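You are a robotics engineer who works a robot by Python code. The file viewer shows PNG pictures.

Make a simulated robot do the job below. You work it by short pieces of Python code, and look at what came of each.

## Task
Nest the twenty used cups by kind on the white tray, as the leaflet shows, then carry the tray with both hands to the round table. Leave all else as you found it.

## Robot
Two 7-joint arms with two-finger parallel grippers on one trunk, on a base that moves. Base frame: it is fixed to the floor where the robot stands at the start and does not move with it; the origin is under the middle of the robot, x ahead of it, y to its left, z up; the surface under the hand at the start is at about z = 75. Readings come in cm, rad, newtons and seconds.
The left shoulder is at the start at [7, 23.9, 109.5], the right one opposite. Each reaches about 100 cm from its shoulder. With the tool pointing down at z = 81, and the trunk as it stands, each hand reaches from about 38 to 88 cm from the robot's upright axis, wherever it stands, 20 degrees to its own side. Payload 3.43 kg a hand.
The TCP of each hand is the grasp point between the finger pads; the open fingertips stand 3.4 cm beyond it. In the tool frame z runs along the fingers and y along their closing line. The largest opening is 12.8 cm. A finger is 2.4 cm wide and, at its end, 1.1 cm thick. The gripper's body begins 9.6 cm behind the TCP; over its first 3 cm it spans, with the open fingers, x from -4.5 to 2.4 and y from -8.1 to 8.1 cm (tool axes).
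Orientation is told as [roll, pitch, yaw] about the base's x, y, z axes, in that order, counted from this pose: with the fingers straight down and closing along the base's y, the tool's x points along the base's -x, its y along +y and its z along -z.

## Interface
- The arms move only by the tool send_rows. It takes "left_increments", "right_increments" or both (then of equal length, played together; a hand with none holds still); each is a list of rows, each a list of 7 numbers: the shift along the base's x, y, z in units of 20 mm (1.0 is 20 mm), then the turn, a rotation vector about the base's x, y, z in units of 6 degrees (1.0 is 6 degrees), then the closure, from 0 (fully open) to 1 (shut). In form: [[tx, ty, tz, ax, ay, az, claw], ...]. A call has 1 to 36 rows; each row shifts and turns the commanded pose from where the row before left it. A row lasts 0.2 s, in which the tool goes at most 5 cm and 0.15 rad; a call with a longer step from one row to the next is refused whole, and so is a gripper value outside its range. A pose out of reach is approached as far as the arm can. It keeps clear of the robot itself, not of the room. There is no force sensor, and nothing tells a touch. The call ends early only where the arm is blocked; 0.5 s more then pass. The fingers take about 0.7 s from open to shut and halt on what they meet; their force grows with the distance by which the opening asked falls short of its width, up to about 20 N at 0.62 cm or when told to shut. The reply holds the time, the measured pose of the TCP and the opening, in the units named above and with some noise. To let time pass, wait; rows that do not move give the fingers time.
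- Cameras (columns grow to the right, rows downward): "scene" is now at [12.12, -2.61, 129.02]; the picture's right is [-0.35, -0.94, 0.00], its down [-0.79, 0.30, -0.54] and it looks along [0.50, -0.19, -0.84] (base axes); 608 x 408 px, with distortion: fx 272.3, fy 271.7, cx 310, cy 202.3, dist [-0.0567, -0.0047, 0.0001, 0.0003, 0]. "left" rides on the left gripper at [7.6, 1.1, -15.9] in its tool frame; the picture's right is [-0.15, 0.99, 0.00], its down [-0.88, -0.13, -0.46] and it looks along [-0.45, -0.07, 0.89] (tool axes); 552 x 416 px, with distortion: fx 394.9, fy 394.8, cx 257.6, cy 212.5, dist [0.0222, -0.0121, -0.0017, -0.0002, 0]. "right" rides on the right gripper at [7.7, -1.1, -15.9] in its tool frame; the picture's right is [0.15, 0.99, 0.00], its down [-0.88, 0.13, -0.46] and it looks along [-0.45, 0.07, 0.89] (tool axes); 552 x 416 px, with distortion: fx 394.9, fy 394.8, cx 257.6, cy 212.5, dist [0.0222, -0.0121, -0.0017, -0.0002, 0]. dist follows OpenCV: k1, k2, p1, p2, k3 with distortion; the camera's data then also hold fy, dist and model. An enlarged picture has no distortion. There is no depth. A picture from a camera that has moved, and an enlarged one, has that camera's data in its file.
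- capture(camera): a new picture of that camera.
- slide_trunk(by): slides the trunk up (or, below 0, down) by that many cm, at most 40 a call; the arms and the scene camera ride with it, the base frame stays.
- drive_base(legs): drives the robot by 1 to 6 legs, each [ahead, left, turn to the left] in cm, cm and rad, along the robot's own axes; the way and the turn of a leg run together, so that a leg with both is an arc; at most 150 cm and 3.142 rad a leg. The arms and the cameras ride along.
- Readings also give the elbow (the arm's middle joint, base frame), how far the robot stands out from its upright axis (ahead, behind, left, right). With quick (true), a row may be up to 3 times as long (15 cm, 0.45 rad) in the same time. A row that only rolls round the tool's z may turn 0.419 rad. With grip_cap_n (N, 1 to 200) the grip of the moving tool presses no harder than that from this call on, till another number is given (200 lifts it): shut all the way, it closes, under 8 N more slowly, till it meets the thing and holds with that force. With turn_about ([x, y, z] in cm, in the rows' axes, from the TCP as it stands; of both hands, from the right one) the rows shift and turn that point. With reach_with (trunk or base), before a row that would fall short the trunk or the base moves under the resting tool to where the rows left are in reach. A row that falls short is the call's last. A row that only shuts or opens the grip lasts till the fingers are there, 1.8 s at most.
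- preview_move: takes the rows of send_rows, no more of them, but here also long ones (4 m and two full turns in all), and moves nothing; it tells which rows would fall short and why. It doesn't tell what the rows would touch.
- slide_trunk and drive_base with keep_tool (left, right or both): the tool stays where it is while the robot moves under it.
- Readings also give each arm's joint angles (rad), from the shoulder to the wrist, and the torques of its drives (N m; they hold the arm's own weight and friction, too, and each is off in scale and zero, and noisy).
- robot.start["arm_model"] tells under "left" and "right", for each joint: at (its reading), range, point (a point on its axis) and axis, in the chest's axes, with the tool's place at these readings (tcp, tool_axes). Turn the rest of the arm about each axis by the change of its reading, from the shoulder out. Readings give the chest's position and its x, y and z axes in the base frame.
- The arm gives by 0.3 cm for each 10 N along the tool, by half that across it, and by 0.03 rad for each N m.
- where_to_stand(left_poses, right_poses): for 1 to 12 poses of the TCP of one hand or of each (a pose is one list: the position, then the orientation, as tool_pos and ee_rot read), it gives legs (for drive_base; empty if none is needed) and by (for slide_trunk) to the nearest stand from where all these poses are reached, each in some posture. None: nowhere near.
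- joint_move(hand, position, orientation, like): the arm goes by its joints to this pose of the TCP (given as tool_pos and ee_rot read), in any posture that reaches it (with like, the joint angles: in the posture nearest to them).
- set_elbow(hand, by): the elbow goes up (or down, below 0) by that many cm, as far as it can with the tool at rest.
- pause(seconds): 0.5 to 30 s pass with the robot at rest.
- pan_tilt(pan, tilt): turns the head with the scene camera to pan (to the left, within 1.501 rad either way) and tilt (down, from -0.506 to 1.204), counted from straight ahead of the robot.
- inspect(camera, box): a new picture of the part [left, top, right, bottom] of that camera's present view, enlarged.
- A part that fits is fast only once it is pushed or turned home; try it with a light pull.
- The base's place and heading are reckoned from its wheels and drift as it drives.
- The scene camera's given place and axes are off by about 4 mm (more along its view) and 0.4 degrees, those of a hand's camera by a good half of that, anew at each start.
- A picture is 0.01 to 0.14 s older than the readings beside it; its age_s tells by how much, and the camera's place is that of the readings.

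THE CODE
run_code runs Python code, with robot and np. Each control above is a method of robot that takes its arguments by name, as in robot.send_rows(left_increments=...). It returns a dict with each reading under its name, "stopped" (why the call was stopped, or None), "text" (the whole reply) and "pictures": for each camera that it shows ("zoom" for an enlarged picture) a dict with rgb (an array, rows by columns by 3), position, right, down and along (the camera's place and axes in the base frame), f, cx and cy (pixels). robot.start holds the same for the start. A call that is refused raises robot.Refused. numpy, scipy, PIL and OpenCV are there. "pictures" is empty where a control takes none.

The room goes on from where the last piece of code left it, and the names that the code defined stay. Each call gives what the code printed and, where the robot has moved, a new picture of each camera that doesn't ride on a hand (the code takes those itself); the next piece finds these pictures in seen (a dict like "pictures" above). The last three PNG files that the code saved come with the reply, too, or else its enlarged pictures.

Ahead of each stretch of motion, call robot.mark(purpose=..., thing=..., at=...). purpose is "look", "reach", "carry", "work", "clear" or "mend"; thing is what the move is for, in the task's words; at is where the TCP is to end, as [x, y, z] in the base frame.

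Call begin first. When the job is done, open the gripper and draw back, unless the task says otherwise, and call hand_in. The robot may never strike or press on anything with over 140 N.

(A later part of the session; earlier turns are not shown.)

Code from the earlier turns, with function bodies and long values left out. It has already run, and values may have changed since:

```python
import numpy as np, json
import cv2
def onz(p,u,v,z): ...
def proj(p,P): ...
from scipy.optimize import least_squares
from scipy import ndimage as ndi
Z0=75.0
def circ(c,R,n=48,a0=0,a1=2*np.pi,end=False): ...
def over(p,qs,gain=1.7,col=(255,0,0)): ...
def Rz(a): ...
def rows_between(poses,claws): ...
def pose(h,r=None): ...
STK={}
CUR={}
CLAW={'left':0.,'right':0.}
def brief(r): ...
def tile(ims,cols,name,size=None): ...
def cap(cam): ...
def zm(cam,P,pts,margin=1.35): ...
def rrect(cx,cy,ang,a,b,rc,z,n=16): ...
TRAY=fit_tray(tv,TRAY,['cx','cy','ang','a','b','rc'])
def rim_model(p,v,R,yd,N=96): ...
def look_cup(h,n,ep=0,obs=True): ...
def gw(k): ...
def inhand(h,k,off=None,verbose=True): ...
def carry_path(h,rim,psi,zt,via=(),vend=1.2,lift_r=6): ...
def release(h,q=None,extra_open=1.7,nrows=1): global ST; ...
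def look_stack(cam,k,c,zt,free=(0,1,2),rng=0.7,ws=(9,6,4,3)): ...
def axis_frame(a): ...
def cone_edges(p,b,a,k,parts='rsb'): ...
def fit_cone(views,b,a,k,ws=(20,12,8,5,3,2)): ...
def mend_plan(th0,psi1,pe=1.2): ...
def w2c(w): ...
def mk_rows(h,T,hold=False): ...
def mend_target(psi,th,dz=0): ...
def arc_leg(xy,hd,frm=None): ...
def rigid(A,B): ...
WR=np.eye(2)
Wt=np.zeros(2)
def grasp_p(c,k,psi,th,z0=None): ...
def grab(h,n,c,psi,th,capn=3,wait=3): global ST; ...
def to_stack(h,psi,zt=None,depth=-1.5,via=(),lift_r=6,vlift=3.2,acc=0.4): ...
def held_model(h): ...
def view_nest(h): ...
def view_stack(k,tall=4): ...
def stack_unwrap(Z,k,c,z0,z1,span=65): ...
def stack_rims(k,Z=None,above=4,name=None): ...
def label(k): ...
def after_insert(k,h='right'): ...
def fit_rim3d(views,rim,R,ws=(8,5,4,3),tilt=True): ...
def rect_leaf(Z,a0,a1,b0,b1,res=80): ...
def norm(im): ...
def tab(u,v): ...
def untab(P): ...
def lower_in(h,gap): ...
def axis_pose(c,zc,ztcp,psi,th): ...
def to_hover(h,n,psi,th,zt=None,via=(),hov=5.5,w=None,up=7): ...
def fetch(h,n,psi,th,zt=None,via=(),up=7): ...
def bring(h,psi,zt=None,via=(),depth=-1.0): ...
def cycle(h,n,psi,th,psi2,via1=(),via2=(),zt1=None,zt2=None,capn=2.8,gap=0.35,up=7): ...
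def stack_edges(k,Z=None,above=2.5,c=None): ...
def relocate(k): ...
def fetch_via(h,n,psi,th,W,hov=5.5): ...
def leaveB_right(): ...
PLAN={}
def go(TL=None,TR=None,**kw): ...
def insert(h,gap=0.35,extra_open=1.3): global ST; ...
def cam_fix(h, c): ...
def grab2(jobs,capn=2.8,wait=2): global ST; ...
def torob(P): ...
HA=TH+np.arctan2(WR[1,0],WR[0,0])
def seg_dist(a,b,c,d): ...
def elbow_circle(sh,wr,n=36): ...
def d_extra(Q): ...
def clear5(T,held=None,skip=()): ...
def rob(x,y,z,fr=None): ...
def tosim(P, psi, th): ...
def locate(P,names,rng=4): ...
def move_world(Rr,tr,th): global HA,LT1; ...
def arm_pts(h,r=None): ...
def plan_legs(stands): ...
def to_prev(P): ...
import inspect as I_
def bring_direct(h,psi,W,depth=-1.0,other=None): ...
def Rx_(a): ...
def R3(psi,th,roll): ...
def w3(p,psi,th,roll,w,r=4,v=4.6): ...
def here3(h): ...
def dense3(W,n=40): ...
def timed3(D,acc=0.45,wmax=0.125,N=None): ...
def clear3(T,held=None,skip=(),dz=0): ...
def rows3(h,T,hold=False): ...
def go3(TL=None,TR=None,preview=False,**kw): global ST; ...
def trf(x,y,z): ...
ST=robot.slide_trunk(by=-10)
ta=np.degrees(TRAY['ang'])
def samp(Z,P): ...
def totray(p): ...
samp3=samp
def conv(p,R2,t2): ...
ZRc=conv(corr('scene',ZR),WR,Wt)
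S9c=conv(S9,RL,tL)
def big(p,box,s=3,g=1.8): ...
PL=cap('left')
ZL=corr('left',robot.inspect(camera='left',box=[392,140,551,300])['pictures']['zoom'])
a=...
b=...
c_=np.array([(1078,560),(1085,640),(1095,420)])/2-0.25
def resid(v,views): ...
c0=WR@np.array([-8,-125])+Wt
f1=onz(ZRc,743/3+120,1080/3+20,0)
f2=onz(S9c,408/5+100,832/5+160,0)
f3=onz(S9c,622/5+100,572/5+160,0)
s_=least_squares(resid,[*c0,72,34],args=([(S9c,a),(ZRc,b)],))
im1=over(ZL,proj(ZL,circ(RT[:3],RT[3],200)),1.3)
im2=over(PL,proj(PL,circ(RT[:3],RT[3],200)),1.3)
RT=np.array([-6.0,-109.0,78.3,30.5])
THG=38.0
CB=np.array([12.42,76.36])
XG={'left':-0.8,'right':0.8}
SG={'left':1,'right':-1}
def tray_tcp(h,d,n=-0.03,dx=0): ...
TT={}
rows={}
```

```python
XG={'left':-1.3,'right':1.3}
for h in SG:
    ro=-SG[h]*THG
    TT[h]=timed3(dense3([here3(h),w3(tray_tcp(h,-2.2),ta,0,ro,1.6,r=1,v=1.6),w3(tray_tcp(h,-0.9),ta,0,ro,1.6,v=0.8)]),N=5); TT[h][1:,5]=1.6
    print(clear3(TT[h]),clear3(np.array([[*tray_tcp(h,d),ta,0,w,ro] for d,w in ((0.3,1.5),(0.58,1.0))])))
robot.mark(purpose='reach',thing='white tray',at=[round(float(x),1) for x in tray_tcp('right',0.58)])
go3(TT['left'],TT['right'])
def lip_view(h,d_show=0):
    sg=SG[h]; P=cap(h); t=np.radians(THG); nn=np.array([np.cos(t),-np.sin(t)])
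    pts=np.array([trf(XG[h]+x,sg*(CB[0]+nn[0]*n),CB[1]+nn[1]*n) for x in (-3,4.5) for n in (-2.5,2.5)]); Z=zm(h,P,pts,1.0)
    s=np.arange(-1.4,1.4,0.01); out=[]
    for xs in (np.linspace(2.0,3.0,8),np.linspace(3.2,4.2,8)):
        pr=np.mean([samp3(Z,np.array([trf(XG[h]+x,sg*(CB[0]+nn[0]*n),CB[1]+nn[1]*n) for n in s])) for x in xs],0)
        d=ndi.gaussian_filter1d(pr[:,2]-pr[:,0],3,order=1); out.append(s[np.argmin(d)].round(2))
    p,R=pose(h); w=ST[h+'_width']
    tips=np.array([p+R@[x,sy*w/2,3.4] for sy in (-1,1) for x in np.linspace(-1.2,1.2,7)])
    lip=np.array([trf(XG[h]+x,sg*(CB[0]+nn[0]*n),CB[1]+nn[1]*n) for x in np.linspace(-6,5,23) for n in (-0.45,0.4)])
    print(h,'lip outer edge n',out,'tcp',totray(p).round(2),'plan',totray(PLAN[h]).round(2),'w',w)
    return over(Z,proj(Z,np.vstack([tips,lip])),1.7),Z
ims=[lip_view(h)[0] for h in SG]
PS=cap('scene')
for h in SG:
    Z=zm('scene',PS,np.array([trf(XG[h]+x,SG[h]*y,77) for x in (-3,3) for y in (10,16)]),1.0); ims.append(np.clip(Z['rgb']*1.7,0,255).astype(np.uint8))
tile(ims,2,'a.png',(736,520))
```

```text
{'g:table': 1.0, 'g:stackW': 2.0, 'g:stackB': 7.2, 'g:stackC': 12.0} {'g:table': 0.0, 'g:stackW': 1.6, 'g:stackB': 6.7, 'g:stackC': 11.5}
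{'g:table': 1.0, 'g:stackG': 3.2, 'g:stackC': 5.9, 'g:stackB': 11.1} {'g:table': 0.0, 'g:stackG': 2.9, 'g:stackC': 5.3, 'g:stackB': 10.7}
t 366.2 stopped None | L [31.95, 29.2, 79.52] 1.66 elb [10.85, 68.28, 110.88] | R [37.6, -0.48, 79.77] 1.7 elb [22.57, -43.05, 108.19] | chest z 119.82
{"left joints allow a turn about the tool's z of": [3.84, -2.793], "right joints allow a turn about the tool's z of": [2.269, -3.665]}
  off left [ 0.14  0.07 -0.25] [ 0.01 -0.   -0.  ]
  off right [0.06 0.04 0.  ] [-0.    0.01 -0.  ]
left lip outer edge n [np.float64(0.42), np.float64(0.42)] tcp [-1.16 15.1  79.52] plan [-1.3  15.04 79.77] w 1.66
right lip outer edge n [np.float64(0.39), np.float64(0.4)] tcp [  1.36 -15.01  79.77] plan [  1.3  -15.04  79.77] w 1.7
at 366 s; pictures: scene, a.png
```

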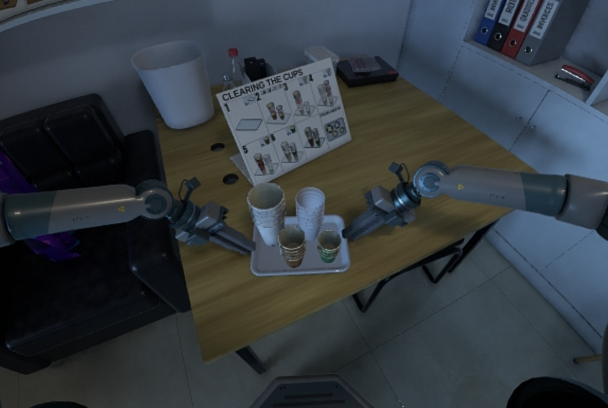

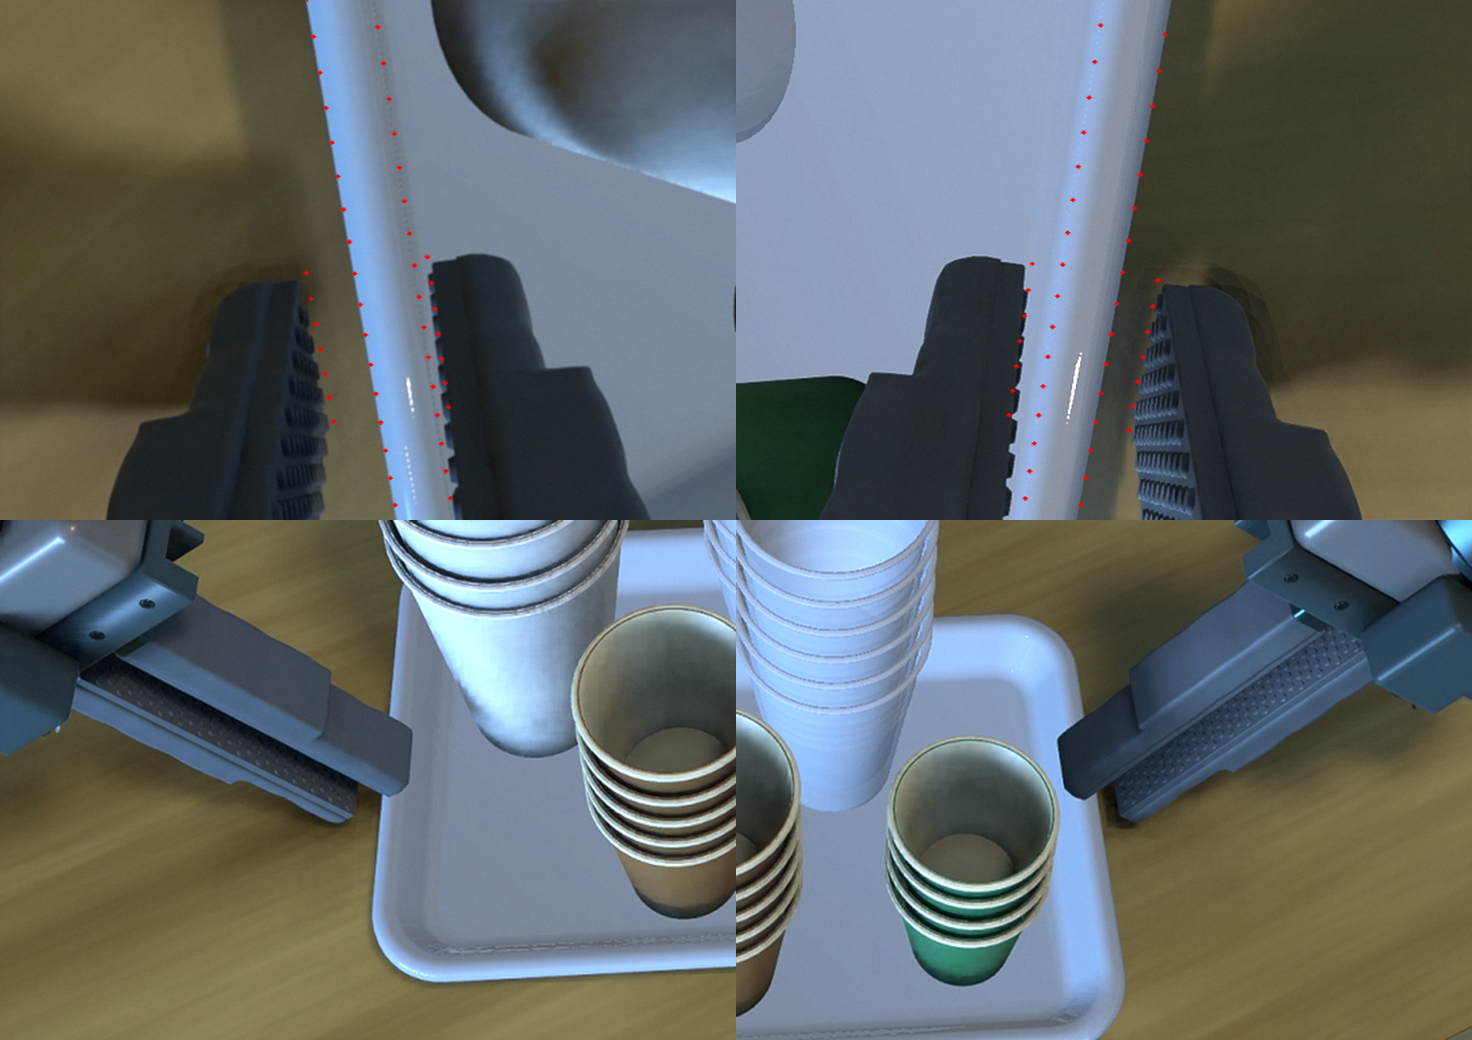

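```python
def both(targets,claws,**kw):
    """targets: dict h-> list of absolute TCP positions, one per row; claws: one per row"""
    global ST
    rows={}
    for h,L in targets.items():
        P=[pose(h)[0]]+[np.array(x) for x in L]
        rows[h+'_increments']=[[*map(float,np.round((b-a)/2,5)),0,0,0,float(c)] for a,b,c in zip(P[:-1],P[1:],claws)]
    t=robot.preview_move(**rows)['text']; assert 'every row' in t,t
    ST=robot.send_rows(**rows,**kw); brief(ST)
    for h in targets: CLAW[h]=claws[-1]; PLAN[h]=np.array(targets[h][-1]); print('  off',h,(totray(pose(h)[0])-totray(PLAN[h])).round(2))
    assert not ST['stopped']
cw=CLAW['left']
both({h:[tray_tcp(h,d) for d in (-0.6,-0.15,0.12)] for h in SG},[cw]*3)
ims=[lip_view(h)[0] for h in SG]
PS=cap('scene')
for h in SG:
    Z=zm('scene',PS,np.array([trf(XG[h]+x,SG[h]*y,77) for x in (-3,3) for y in (10,16)]),1.0); ims.append(np.clip(Z['rgb']*1.7,0,255).astype(np.uint8))
tile(ims,2,'a.png',(736,520))
```

```text
t 367.9 stopped None | L [31.88, 28.41, 79.18] 1.66 elb [11.02, 67.89, 110.57] | R [37.55, 0.19, 78.98] 1.73 elb [22.88, -42.24, 107.96] | chest z 119.79
{"left joints allow a turn about the tool's z of": [3.84, -2.793], "right joints allow a turn about the tool's z of": [2.967, -3.665]}
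  off left [-0.01 -0.1   0.22]
  off right [0.08 0.08 0.02]
left lip outer edge n [np.float64(0.54), np.float64(0.53)] tcp [-1.31 14.32 79.18] plan [-1.3  14.42 78.96] w 1.66
right lip outer edge n [np.float64(0.35), np.float64(0.35)] tcp [  1.38 -14.34  78.98] plan [  1.3  -14.42  78.96] w 1.73
at 368 s; pictures: scene, a.png
```

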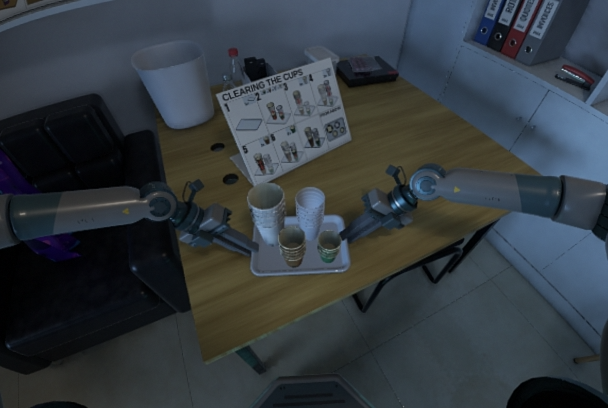

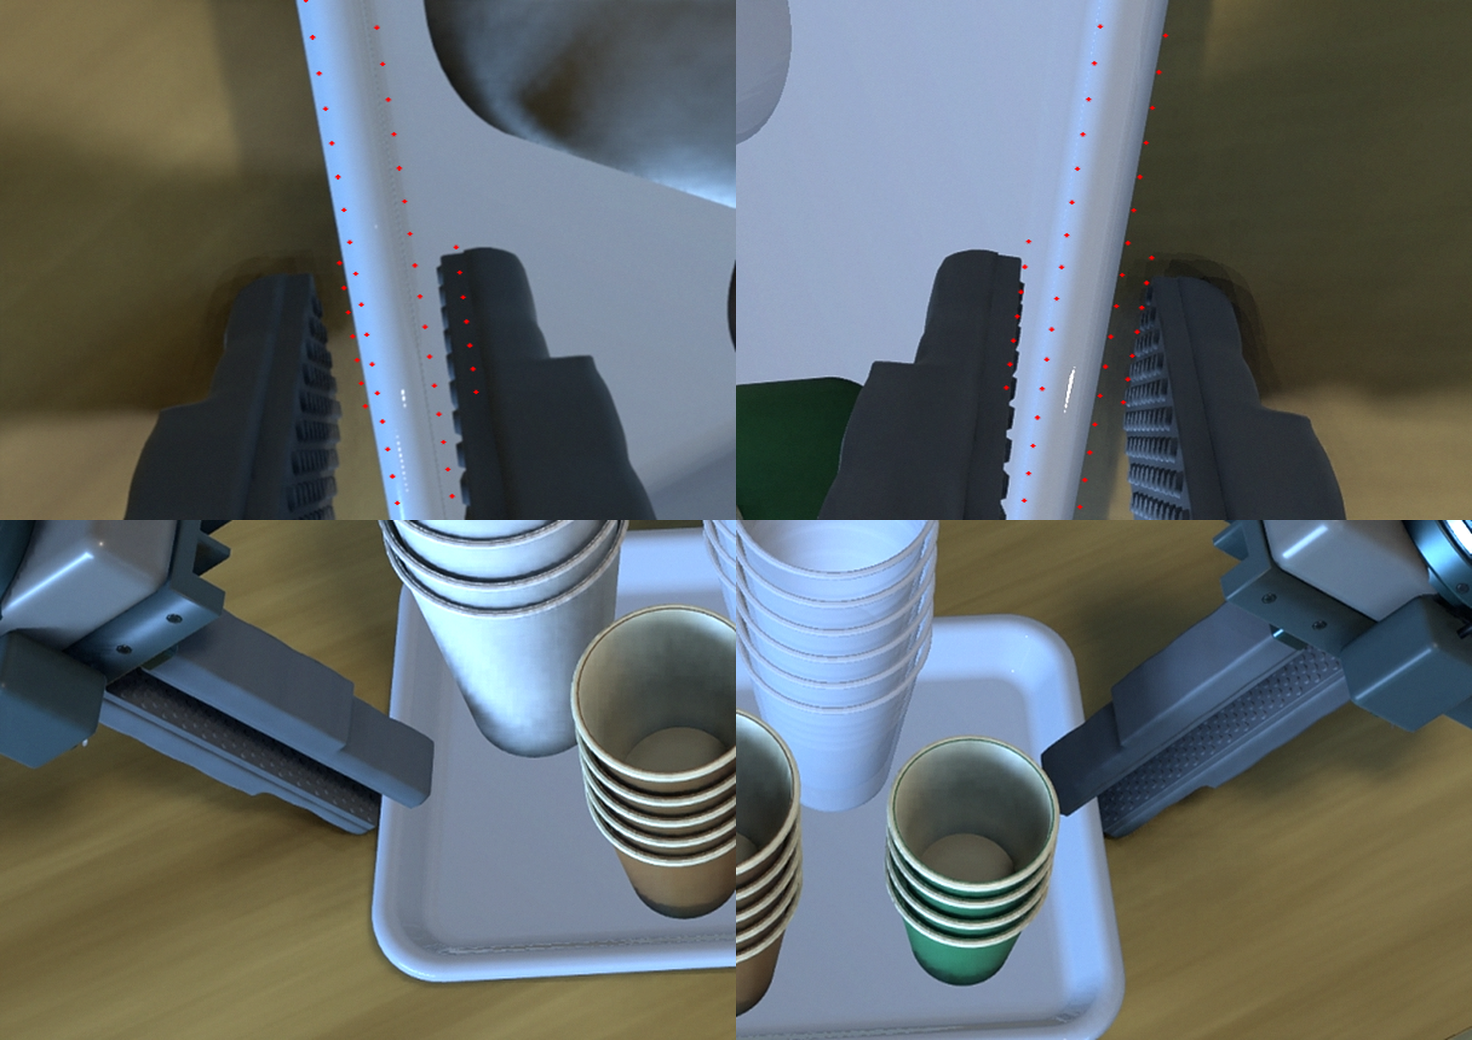

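```python
def avgpose(n=8):
    rs=[robot.capture(camera='left') for _ in range(n)]
    return {h:np.array([r[h+'_tool_pos'] for r in rs]) for h in SG},rs[-1]['time_s']
def dn(h,p):
    t=np.radians(THG); q=totray(p); v=np.array([SG[h]*q[1],q[2]])-CB
    return v@[-np.sin(t),-np.cos(t)]+3.4, v@[np.cos(t),-np.sin(t)]
AP,t_=avgpose(); print(t_)
for h in SG: print(h,totray(AP[h].mean(0)).round(2),AP[h].std(0).round(2),'d,n',np.round(dn(h,AP[h].mean(0)),2))
```

```text
Traceback (most recent call last):
  File "code138", line 7, in <module>
    AP,t_=avgpose(); print(t_)
          ~~~~~~~^^
  File "code138", line 3, in avgpose
    return {h:np.array([r[h+'_tool_pos'] for r in rs]) for h in SG},rs[-1]['time_s']
                        ~^^^^^^^^^^^^^^^
KeyError: 'left_tool_pos'
at 368 s; pictures: none, as the robot has not moved
```

```python
r=robot.capture(camera='left'); print(r.keys(), r['text'][:600])
for h in SG:
    ps=np.array([robot.capture(camera=h)['pictures'][h]['position'] for _ in range(4)]); print(ps)
for h in SG:
    p=arm_pts(h)[1]; print(h,totray(p).round(2),np.round(dn(h,p),2),np.round(dn(h,pose(h)[0]),2))
    P=cap(h); R=pose(h)[1]; off=np.array([7.6,1.1,-15.9]) if h=='left' else np.array([7.7,-1.1,-15.9]); q=P['raw'][0]-R@off; print('  from cam',totray(q).round(2),np.round(dn(h,q),2))
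```

```text
dict_keys(['stopped', 'text', 'taken', 'pictures']) taken
[[38.51 38.22 92.44]
 [38.51 38.22 92.44]
 [38.51 38.22 92.44]
 [38.51 38.22 92.44]]
[[45.95 -7.98 92.3 ]
 [45.95 -7.98 92.3 ]
 [45.95 -7.98 92.3 ]
 [45.95 -7.98 92.3 ]]
left [-1.52 14.38 79.44] [-0.24 -0.35] [ 0.01 -0.24]
  from cam [-1.26 14.56 79.15] [-0.11 -0.03]
right [  0.98 -14.32  79.34] [-0.11 -0.34] [ 0.15 -0.1 ]
  from cam [  1.14 -14.43  79.11] [-0.01 -0.11]
at 368 s; pictures: none, as the robot has not moved
```

```python
PS=cap('scene'); ZT=zm('scene',PS,rrect(**TRAY),1.15); ims=[]
for h in SG:
    sg=SG[h]; Z=zm('scene',PS,np.array([trf(XG[h]+x,SG[h]*y,77) for x in (-3,3) for y in (10,16)]),1.0)
    s=np.arange(9.5,13.5,0.01)
    pr=np.mean([samp3(Z,np.array([trf(XG[h]+x,sg*y,77.4) for y in s])) for x in np.linspace(-0.6,0.6,8)],0).mean(1); d=ndi.gaussian_filter1d(pr,4,order=1); yt=s[np.argmin(d)]
    pr2=np.mean([samp3(Z,np.array([trf(XG[h]+x,sg*y,76.36) for y in s])) for x in np.linspace(-4.5,-3.2,8)],0); d2=ndi.gaussian_filter1d(pr2[:,2]-pr2[:,0],4,order=1); ye=s[np.argmin(d2)]
    print(h,'fingertip',yt.round(2),'lip edge',ye.round(2),'reach',(ye-yt).round(2),'model for d=0.12,n=-0.03:',round(0.4+0.616*0.12+0.788*(0.03+0.85+1.05),2))
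```

```text
left fingertip 10.87 lip edge 12.87 reach 2.0 model for d=0.12,n=-0.03: 1.99
right fingertip 10.74 lip edge 12.82 reach 2.08 model for d=0.12,n=-0.03: 1.99
at 368 s; pictures: 926_zoom.png, 927_zoom.png, 928_zoom.png
```

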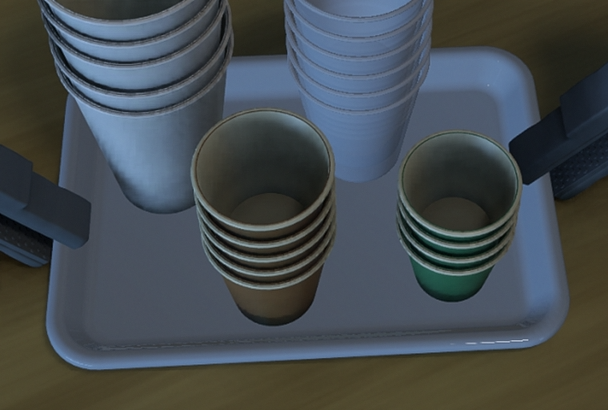

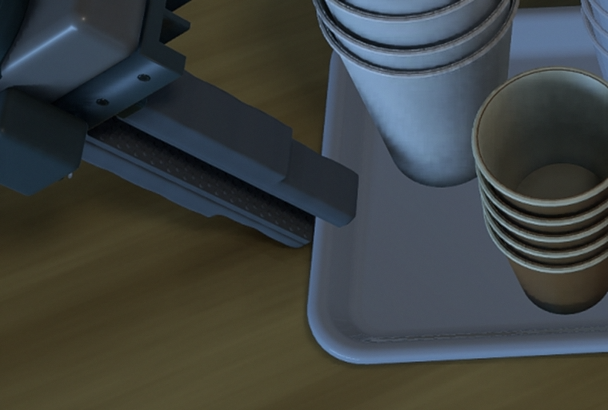

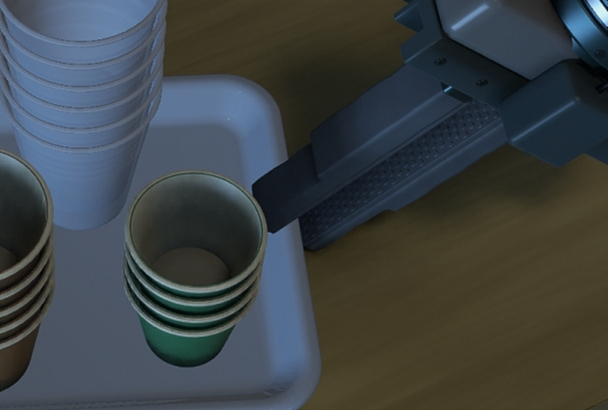

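```python
def rel(moves,claws,**kw):
    global ST
    rows={h+'_increments':[[*map(float,np.round(np.array(d)/2,5)),0,0,0,float(c)] for d,c in zip(L,claws)] for h,L in moves.items()}
    t=robot.preview_move(**rows)['text']; assert 'every row' in t,t
    ST=robot.send_rows(**rows,**kw); brief(ST)
    for h in moves: CLAW[h]=claws[-1]
    assert not ST['stopped']
U={h:R3(ta,0,-SG[h]*THG)[:,2] for h in SG}; z3=np.zeros(3); c1=w2c(1.1)
rel({h:[U[h]*a*0.5,U[h]*a*0.5,z3,z3,z3,z3] for h,a in (('left',0.58),('right',0.5))},[c1,c1,c1,c1,1,1],grip_cap_n=200)
ims=[lip_view(h)[0] for h in SG]
PS=cap('scene')
for h in SG:
    print(h,np.round(dn(h,pose(h)[0]),2),ST[h+'_joint torques'])
    Z=zm('scene',PS,np.array([trf(XG[h]+x,SG[h]*y,77) for x in (-3,3) for y in (10,16)]),1.0); ims.append(np.clip(Z['rgb']*1.7,0,255).astype(np.uint8))
tile(ims,2,'a.png',(736,520))
```

```text
t 369.4 stopped None | L [31.91, 28.22, 78.68] 0.85 elb [11.51, 67.59, 110.0] | R [37.42, 0.5, 78.72] 0.77 elb [22.85, -41.96, 107.48] | chest z 119.78
{"left joints allow a turn about the tool's z of": [3.84, -2.793], "right joints allow a turn about the tool's z of": [2.967, -3.665]}
left lip outer edge n [np.float64(0.53), np.float64(0.52)] tcp [-1.3  14.13 78.68] plan [-1.3  14.42 78.96] w 0.85
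right lip outer edge n [np.float64(0.36), np.float64(0.36)] tcp [  1.29 -14.02  78.72] plan [  1.3  -14.42  78.96] w 0.77
left [ 0.52 -0.08] [20.57, 3.54, 8.65, 2.38, 0.24, -0.43, 0.14]
right [ 0.56 -0.19] [15.71, 7.38, 8.58, 2.93, 0.15, -0.15, -0.26]
at 369 s; pictures: scene, a.png
```

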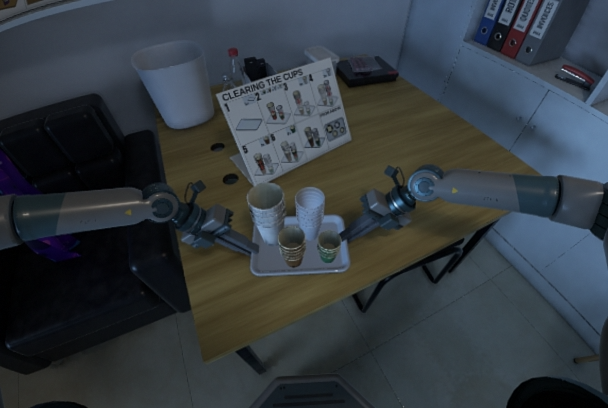

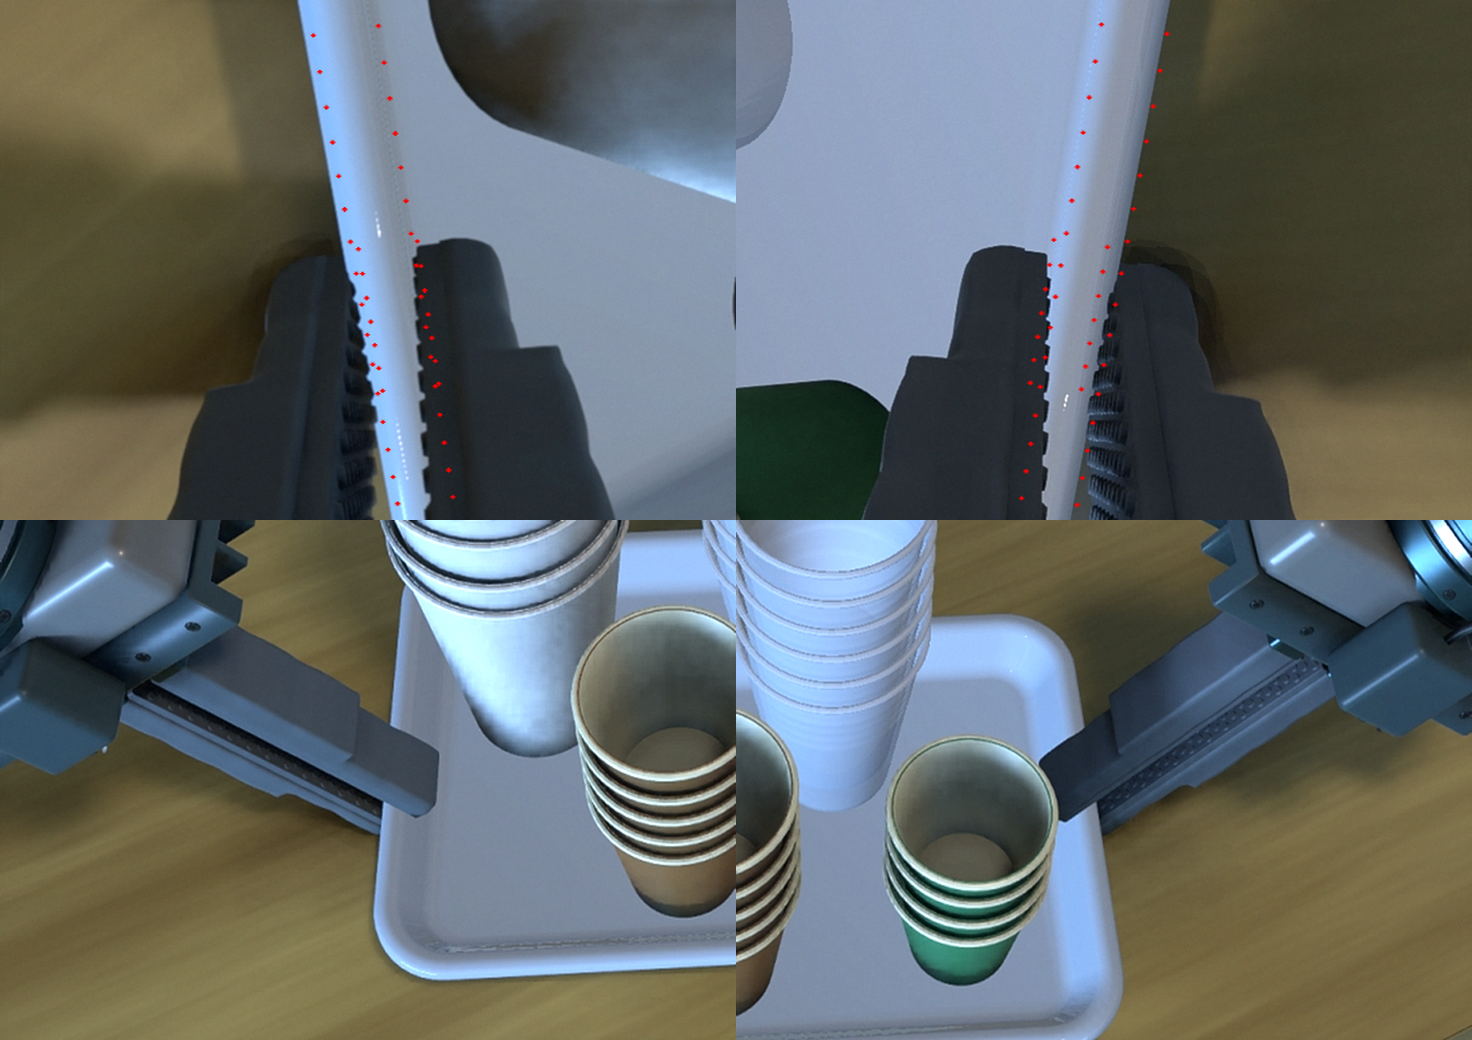

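```python
REF={h:cap(h) for h in SG}; REFS=cap('scene'); GRIP0={h:pose(h) for h in SG}; W0={h:ST[h+'_width'] for h in SG}
robot.mark(purpose='carry',thing='white tray',at=[round(float(x),1) for x in pose('right')[0]+[0,0,10]])
up=[np.array([0,0,a]) for a in (0.12,0.28,0.4,0.4,0.3)]
rel({h:up for h in SG},[1]*len(up))
def slipcheck():
    ims=[]
    for h in SG:
        P=cap(h); a=REF[h]['rgb'].mean(2); b=P['rgb'].mean(2); a=(a-a.mean())/a.std(); b=(b-b.mean())/b.std()
        im=np.clip(np.stack([a,b,b],2)*50+110,0,255).astype(np.uint8); ims.append(im)
    return ims
ims=slipcheck(); PS=cap('scene'); Z=zm('scene',PS,np.vstack([rrect(**TRAY),circ([*STK['W']['c'],96],4.3)]),1.15)
tile(ims+[np.clip(Z['rgb']*1.5,0,255).astype(np.uint8)],3,'a.png',(608,440)); print([ST[h+'_joint torques'] for h in SG])
```

```text
t 371.1 stopped None | L [31.89, 28.08, 80.2] 0.85 elb [10.94, 68.08, 110.79] | R [37.42, 0.47, 80.05] 0.77 elb [22.8, -42.36, 108.11] | chest z 119.78
{"left joints allow a turn about the tool's z of": [3.84, -2.094], "right joints allow a turn about the tool's z of": [2.967, -3.84]}
[[22.4, 2.35, 9.61, 2.16, 0.17, -0.75, 0.13], [16.55, 6.99, 9.93, 2.93, 0.39, -0.08, -0.39]]
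at 371 s; pictures: scene, a.png
```

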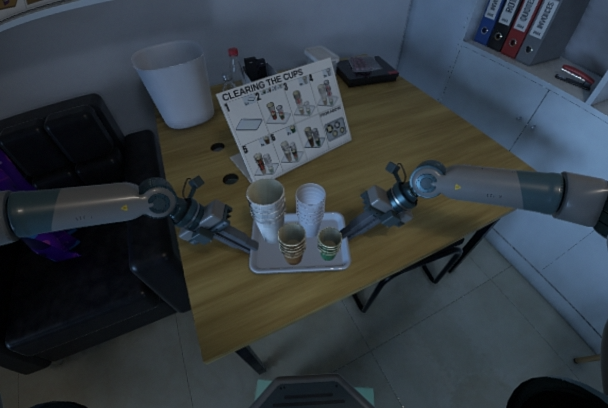

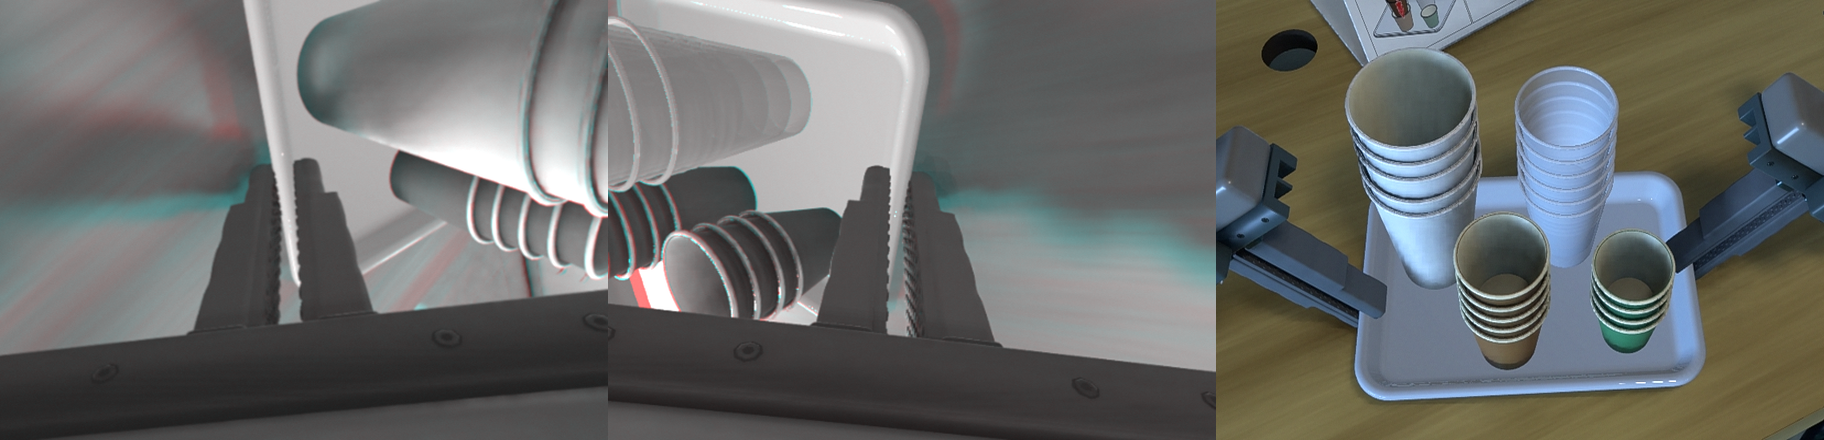

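```python
ang=np.radians(118.5); S5xy=RT[:2]+61*np.array([np.cos(ang),np.sin(ang)]); S5h=ang-np.pi
obst={'tableleg':tab(-19.8,25.7),'stool':tab(32.8,26.8),'f1':np.array([-32.7,-100.5]),'f4':np.array([1.7,-81.6])}
x0,y0,h0=ST['robot x, y, heading']; print(ST['robot x, y, heading'],ST['stands out'],S5xy,S5h,untab(S5xy),obst)
AR={h:np.vstack([arm_pts(h)[0],pose(h)[0]]) for h in SG}
for stands in ([(S5xy,S5h)],[(RT[:2]+80*np.array([np.cos(ang),np.sin(ang)]),S5h),(S5xy,S5h)]):
    lg,path=plan_legs(stands); print(lg,{n:round(float(np.linalg.norm(path[:,:2]-c,axis=1).min()),1) for n,c in obst.items()})
    for h in SG:
        loc=(AR[h][3,:2]-[x0,y0])@Rz(h0)[:2,:2]; E=np.array([untab(p[:2]+Rz(p[2])[:2,:2]@loc) for p in path]); print('  elbow',h,loc.round(0),E[::12].round(0).tolist())
tc=np.array([TRAY['cx'],TRAY['cy']]); print('tray in robot frame',(tc-[x0,y0])@Rz(h0)[:2,:2])
```

```text
[-17.08, 8.7, 0.104] [63.4, 29.9, 63.9, 62.1] [-35.11 -55.39] -1.0733774899765125 [ 31.39 -58.14] {'tableleg': array([13.59, 29.92]), 'stool': array([ 39.95, -15.61]), 'f1': array([ -32.7, -100.5]), 'f4': array([  1.7, -81.6])}
[[14.75, -69.03, -1.1774]] {'tableleg': 37.7, 'stool': 54.2, 'f1': 45.2, 'f4': 44.4}
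  elbow left [34. 56.] [[-52.0, 43.0], [-19.0, 45.0], [13.0, 38.0], [41.0, 23.0], [64.0, -0.0]]
  elbow right [ 35. -55.] [[50.0, -3.0], [65.0, -27.0], [74.0, -54.0], [74.0, -83.0], [67.0, -111.0]]
[[-2.0, -57.84, -1.1774], [19.0, -0.0, 0.0]] {'tableleg': 37.9, 'stool': 59.0, 'f1': 45.2, 'f4': 45.2}
  elbow left [34. 56.] [[-52.0, 42.0], [-24.0, 43.0], [3.0, 35.0], [27.0, 21.0], [46.0, -0.0], [51.0, -2.0], [56.0, -2.0], [60.0, -2.0], [65.0, -2.0]]
  elbow right [ 35. -55.] [[49.0, -3.0], [61.0, -29.0], [64.0, -57.0], [60.0, -85.0], [48.0, -111.0], [51.0, -113.0], [55.0, -113.0], [60.0, -113.0], [64.0, -113.0]]
tray in robot frame [52.06  0.2 ]
at 371 s; pictures: none, as the robot has not moved
```

```python
ST=robot.slide_trunk(by=8); brief(ST)
ims=slipcheck(); PS=cap('scene'); Z=zm('scene',PS,np.vstack([rrect(**TRAY),circ([*STK['W']['c'],96],4.3)])+[0,0,8],1.15)
tile(ims+[np.clip(Z['rgb']*1.5,0,255).astype(np.uint8)],3,'a.png',(608,440))
```

```text
t 372.8 stopped None | L [31.98, 28.05, 88.08] 0.85 elb [11.11, 67.86, 118.93] | R [37.52, 0.6, 87.91] 0.77 elb [23.12, -42.16, 116.1] | chest z 127.74
at 373 s; pictures: scene, a.png
```

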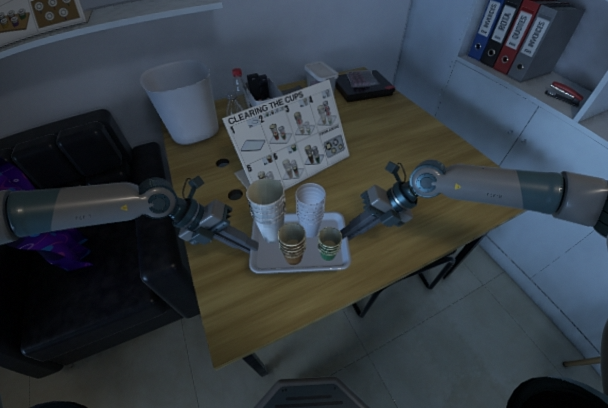

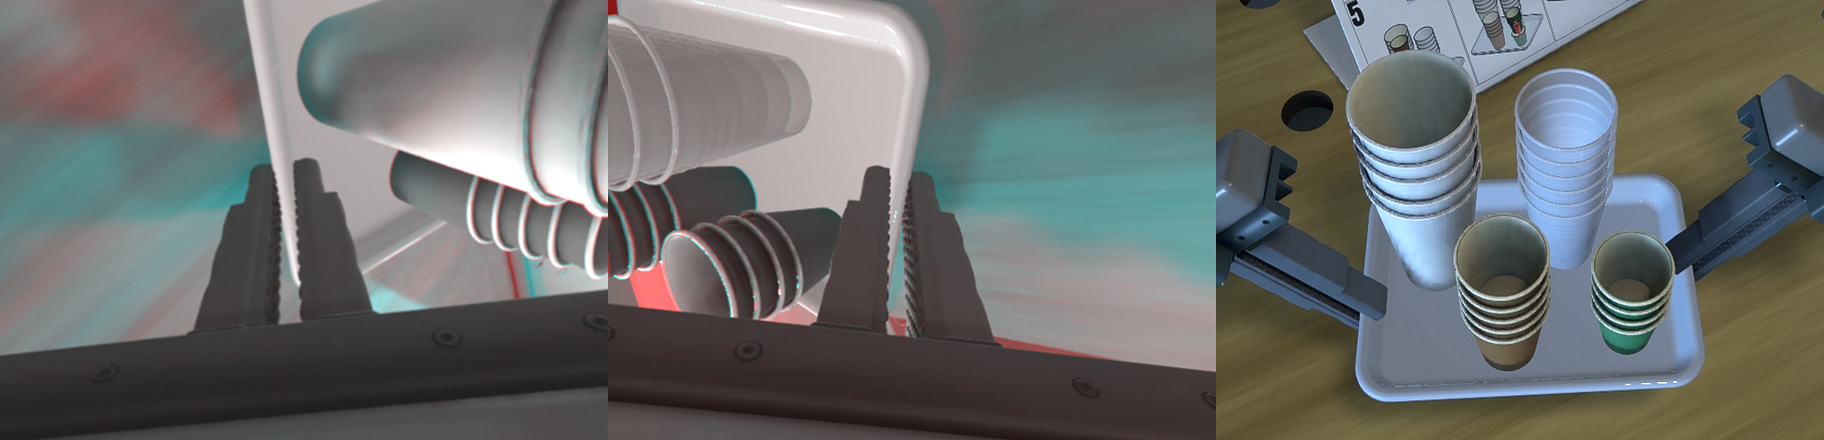

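```python
lg,path=plan_legs([(S5xy,S5h)]); hd0=ST['robot x, y, heading'][2]
robot.mark(purpose='carry',thing='white tray to the round table',at=[round(float(x),1) for x in np.r_[S5xy+Rz(S5h)[:2,:2]@[53.4,-13.8],88]])
ST=robot.drive_base(legs=lg); print(ST['text'])
ims=slipcheck(); PS=cap('scene'); mid=(pose('left')[0]+pose('right')[0])/2
Z=zm('scene',PS,np.vstack([circ(mid-[0,0,2],15),circ(mid+[0,0,14],10)]),1.1)
tile(ims+[np.clip(Z['rgb']*1.3,0,255).astype(np.uint8)],3,'a.png',(608,440))
```

```text
time_s: 376.8
left_tool_pos: [2.02, -92.21, 88.13]
left_ee_rot: [0.659, 0.001, 2.084]
left_width: 0.85
left_joint angles: [1.285, 0.925, -1.787, 1.979, -1.499, 0.672, 0.878]
left_joint torques: [21.23, 1.51, 9.96, 2.1, 0.34, -0.75, 0.03]
left_elbow: [30.36, -57.47, 118.87]
right_tool_pos: [-21.15, -108.37, 87.85]
right_ee_rot: [-0.66, 0.002, 2.087]
right_width: 0.77
right_joint angles: [1.189, 0.874, -1.632, 1.89, -1.485, 0.77, 0.829]
right_joint torques: [17.01, 6.97, 10.32, 3.0, 0.35, -0.09, -0.36]
right_elbow: [-66.54, -112.4, 116.37]
trunk travel left (down, up): [-75.7, 18.3]
robot x, y, heading: [-35.74, -55.55, -1.058]
stands out: [63.4, 29.9, 64.1, 62.0]
chest position: [-35.14, -55.71, 127.64]
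chest axes: [[0.4891, -0.8722, -0.0036], [0.8722, 0.4891, -0.001], [0.0026, -0.0027, 1.0]]
head pan, tilt: [-0.052, 0.869]
cut short: leg 1
at 377 s; pictures: scene, a.png
```

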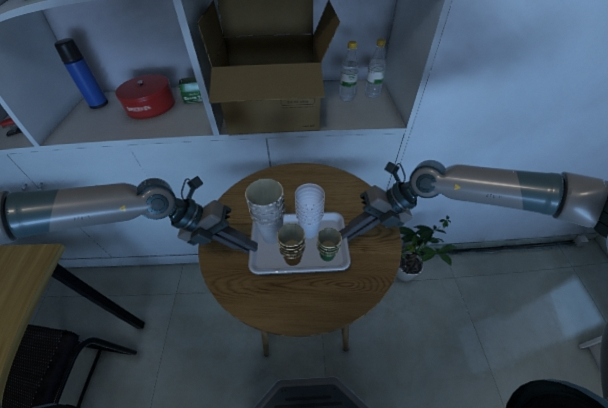

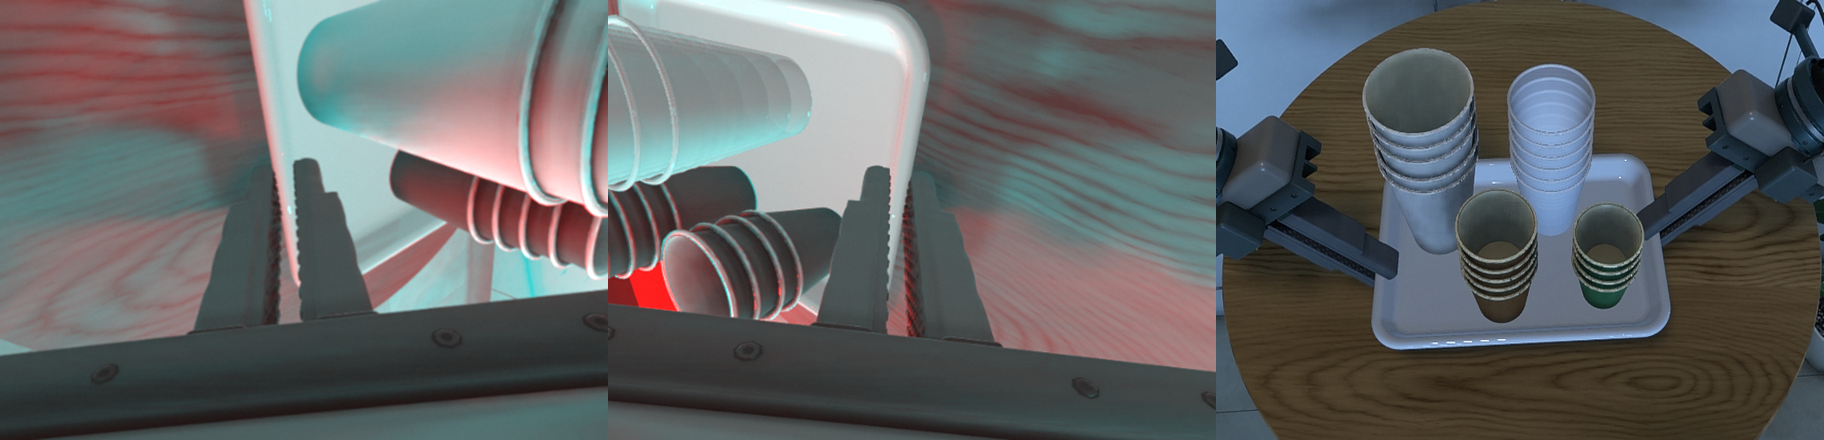

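```python
hd=ST['robot x, y, heading'][2]; dh=np.degrees(hd-hd0)
for h in SG: CUR[h][0]+=dh
mid=(pose('left')[0]+pose('right')[0])/2; fw=np.array([np.cos(hd),np.sin(hd),0]); lf=np.array([-np.sin(hd),np.cos(hd),0])
def ortho(p,xs,ys,z):
    X,Y=np.meshgrid(xs,ys,indexing='ij'); Pw=mid[None,:]*[1,1,0]+X.reshape(-1,1)*fw+Y.reshape(-1,1)*lf+[0,0,z]
    q=proj(p,Pw).reshape(len(xs),len(ys),2).astype(np.float32); im=cv2.remap(p['rgb'].astype(np.float32),q[...,0],q[...,1],cv2.INTER_LINEAR,borderValue=0)
    return im
def prep(im):
    m=(im[...,0]>im[...,2]*1.15+2)&(im.sum(2)>25); m=ndi.binary_erosion(ndi.binary_closing(m,iterations=2),iterations=5); g=np.log(im[...,:2].mean(2)+3)
    f=lambda s:ndi.gaussian_filter(g*m,s)/np.maximum(ndi.gaussian_filter(m*1.0,s),1e-3); return (f(1.2)-f(8))*m,m
def avgcap(fn,n=4):
    Ps=[fn() for _ in range(n)]; P=dict(Ps[0]); P['rgb']=np.mean([p['rgb'].astype(float) for p in Ps],0); return P
def sweep(pa,pb,xs,ys,zs):
    sc=[]
    for z in zs:
        a,ma=prep(ortho(pa,xs,ys,z)); b,mb=prep(ortho(pb,xs,ys,z)); m=ma&mb
        sc.append((a[m]*b[m]).sum()/np.sqrt((a[m]**2).sum()*(b[m]**2).sum()+1e-9) if m.sum()>500 else 0)
    return np.array(sc)
PS=cap('scene'); ims=[]; VV={}
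for h in SG:
    sg=SG[h]; xs=np.arange(-16,14,0.06); ys=np.arange(6,30,0.06)*sg
    pts=np.array([mid*[1,1,0]+x*fw+y*lf+[0,0,78] for x in (xs[0],xs[-1]) for y in (ys[0],ys[-1])])
    Zs=avgcap(lambda:zm('scene',PS,pts,1.0)); Ph=avgcap(lambda:cap(h)); VV[h]=(Zs,Ph,xs,ys)
    zs=np.arange(75,81.5,0.1); sc=sweep(Zs,Ph,xs,ys,zs); z=zs[np.argmax(sc)]; print(h,z.round(2),sc.max().round(2),sc[::3].round(2))
    ims+=[np.clip(ortho(p,xs,ys,z)[::-1]*2.2,0,255).astype(np.uint8) for p in (Zs,Ph)]
tile(ims,4,'a.png',(400,500))
```

```text
left 77.5 0.7 [ 0.04  0.01  0.01 -0.    0.1  -0.02 -0.04 -0.22  0.48  0.42 -0.21 -0.24 -0.09  0.04 -0.02 -0.08  0.07  0.05  0.03 -0.   -0.07 -0.01]
right 77.5 0.91 [-0.01  0.12  0.05 -0.1  -0.06  0.13 -0.13 -0.32  0.62  0.33 -0.47  0.04  0.05 -0.1   0.01  0.11 -0.04 -0.09  0.02 -0.02 -0.03  0.02]
at 377 s; pictures: a.png
```

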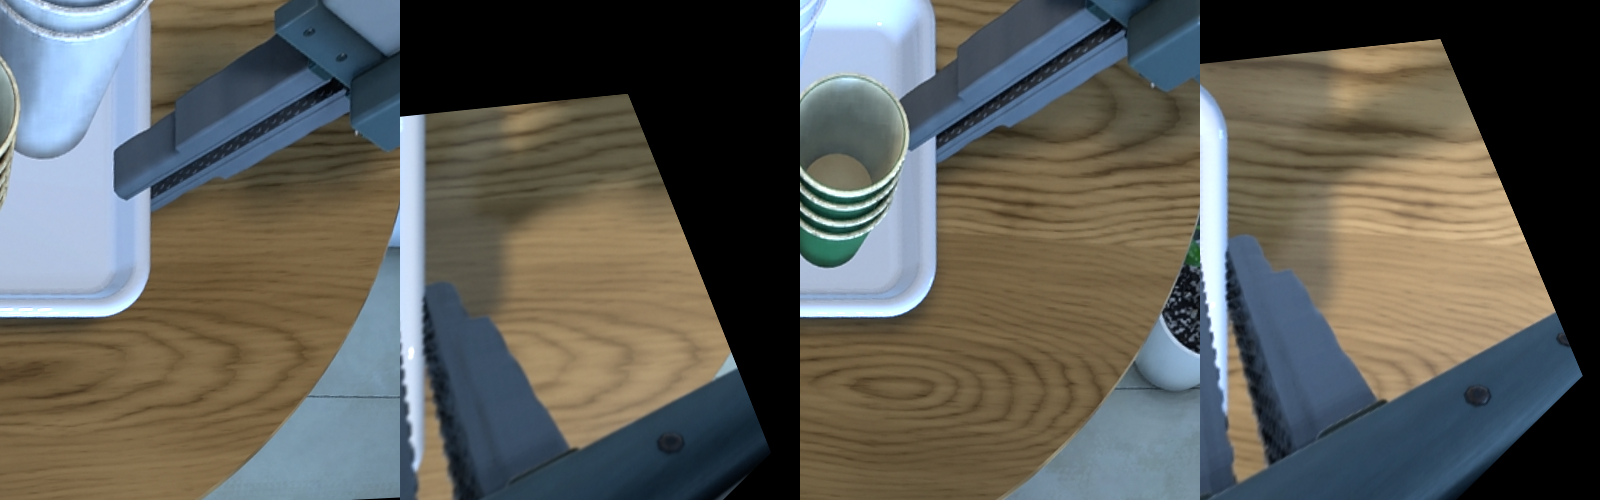

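```python
ZRT=77.5
q=np.array([(200,250),(207,226),(228,192),(260,171),(304,163),(345,170),(380,192),(401,240),(398,272),(375,309),(340,330),(300,336),(255,326),(222,302),(204,275)],float)
E=np.array([onz(PS,*u,ZRT)[:2] for u in q]); s_=least_squares(lambda v:np.linalg.norm(E-v[:2],axis=1)-v[2],[*mid[:2],30]); print(s_.x,np.abs(s_.fun).max())
off=np.r_[s_.x[:2]-mid[:2],0]; print('centre ahead,left of tray',off@fw,off@lf)
n=11; tt=np.linspace(0,1,n+1); sm=lambda t:t*t*(3-2*t)
path=np.array([fw*6.0*sm(min(1,t*1.2))+np.array([0,0,-6.0])*sm(t) for t in tt]); DN=list(np.diff(path,axis=0))
print(robot.preview_move(**{h+'_increments':[[*map(float,d/2),0,0,0,1] for d in DN] for h in SG})['text'])
```

```text
[  -5.69 -108.63   30.81] 0.6149737064555723
centre ahead,left of tray 9.171098335755797 -0.7173919832354062
every row is in reach
at 377 s; pictures: scene
```

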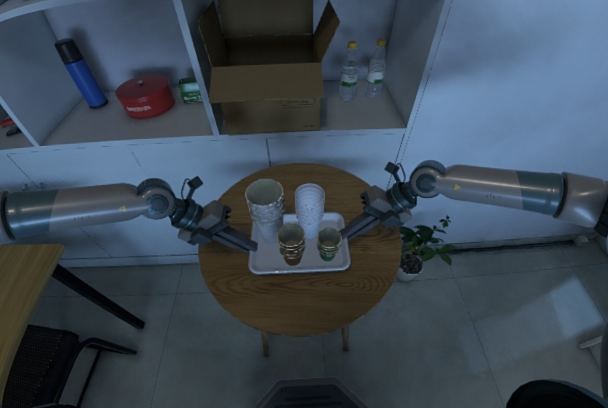

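```python
robot.mark(purpose='carry',thing='white tray onto the round table',at=[round(float(x),1) for x in np.r_[(pose('right')[0]+6*fw)[:2],81.3]])
rel({h:DN for h in SG},[1]*len(DN))
def table_z():
    global mid
    mid=(pose('left')[0]+pose('right')[0])/2; PS=cap('scene'); out={}
    for h in SG:
        sg=SG[h]; xs=np.arange(-16,14,0.06); ys=np.arange(10,28,0.06)*sg
        pts=np.array([mid*[1,1,0]+x*fw+y*lf+[0,0,78] for x in (xs[0],xs[-1]) for y in (ys[0],ys[-1])])
        Zs=avgcap(lambda:zm('scene',PS,pts,1.0)); Ph=avgcap(lambda:cap(h))
        zs=np.arange(76.8,78.3,0.05); sc=sweep(Zs,Ph,xs,ys,zs); z=zs[np.argmax(sc)]
        out[h]=Ph['position'][2]-z-(REF[h]['position'][2]-Z0); print(h,'table',z.round(2),sc.max().round(2),'gap by camera',out[h].round(2),'by TCP',round(pose(h)[0][2]-z-3.77,2))
    return out
gap=table_z(); print([ST[h+'_joint torques'] for h in SG])
ims=slipcheck(); PS=cap('scene'); Z=zm('scene',PS,np.vstack([circ(mid-[0,0,2],15),circ(mid+[0,0,14],10)]),1.1)
tile(ims+[np.clip(Z['rgb']*1.3,0,255).astype(np.uint8)],3,'a.png',(608,440))
```

```text
t 379.4 stopped None | L [5.05, -97.58, 82.16] 0.85 elb [28.46, -61.14, 114.88] | R [-18.12, -113.56, 82.03] 0.77 elb [-61.38, -112.32, 112.73] | chest z 127.7
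{"left joints allow a turn about the tool's z of": [3.665, -3.316], "right joints allow a turn about the tool's z of": [3.316, -3.491]}
left table 77.7 0.83 gap by camera 0.57 by TCP 0.69
right table 77.7 0.86 gap by camera 0.53 by TCP 0.56
[[24.09, 3.05, 10.2, 2.3, 0.36, -0.72, 0.11], [19.75, 7.46, 9.97, 3.79, 0.47, -0.35, -0.24]]
at 379 s; pictures: scene, a.png
```

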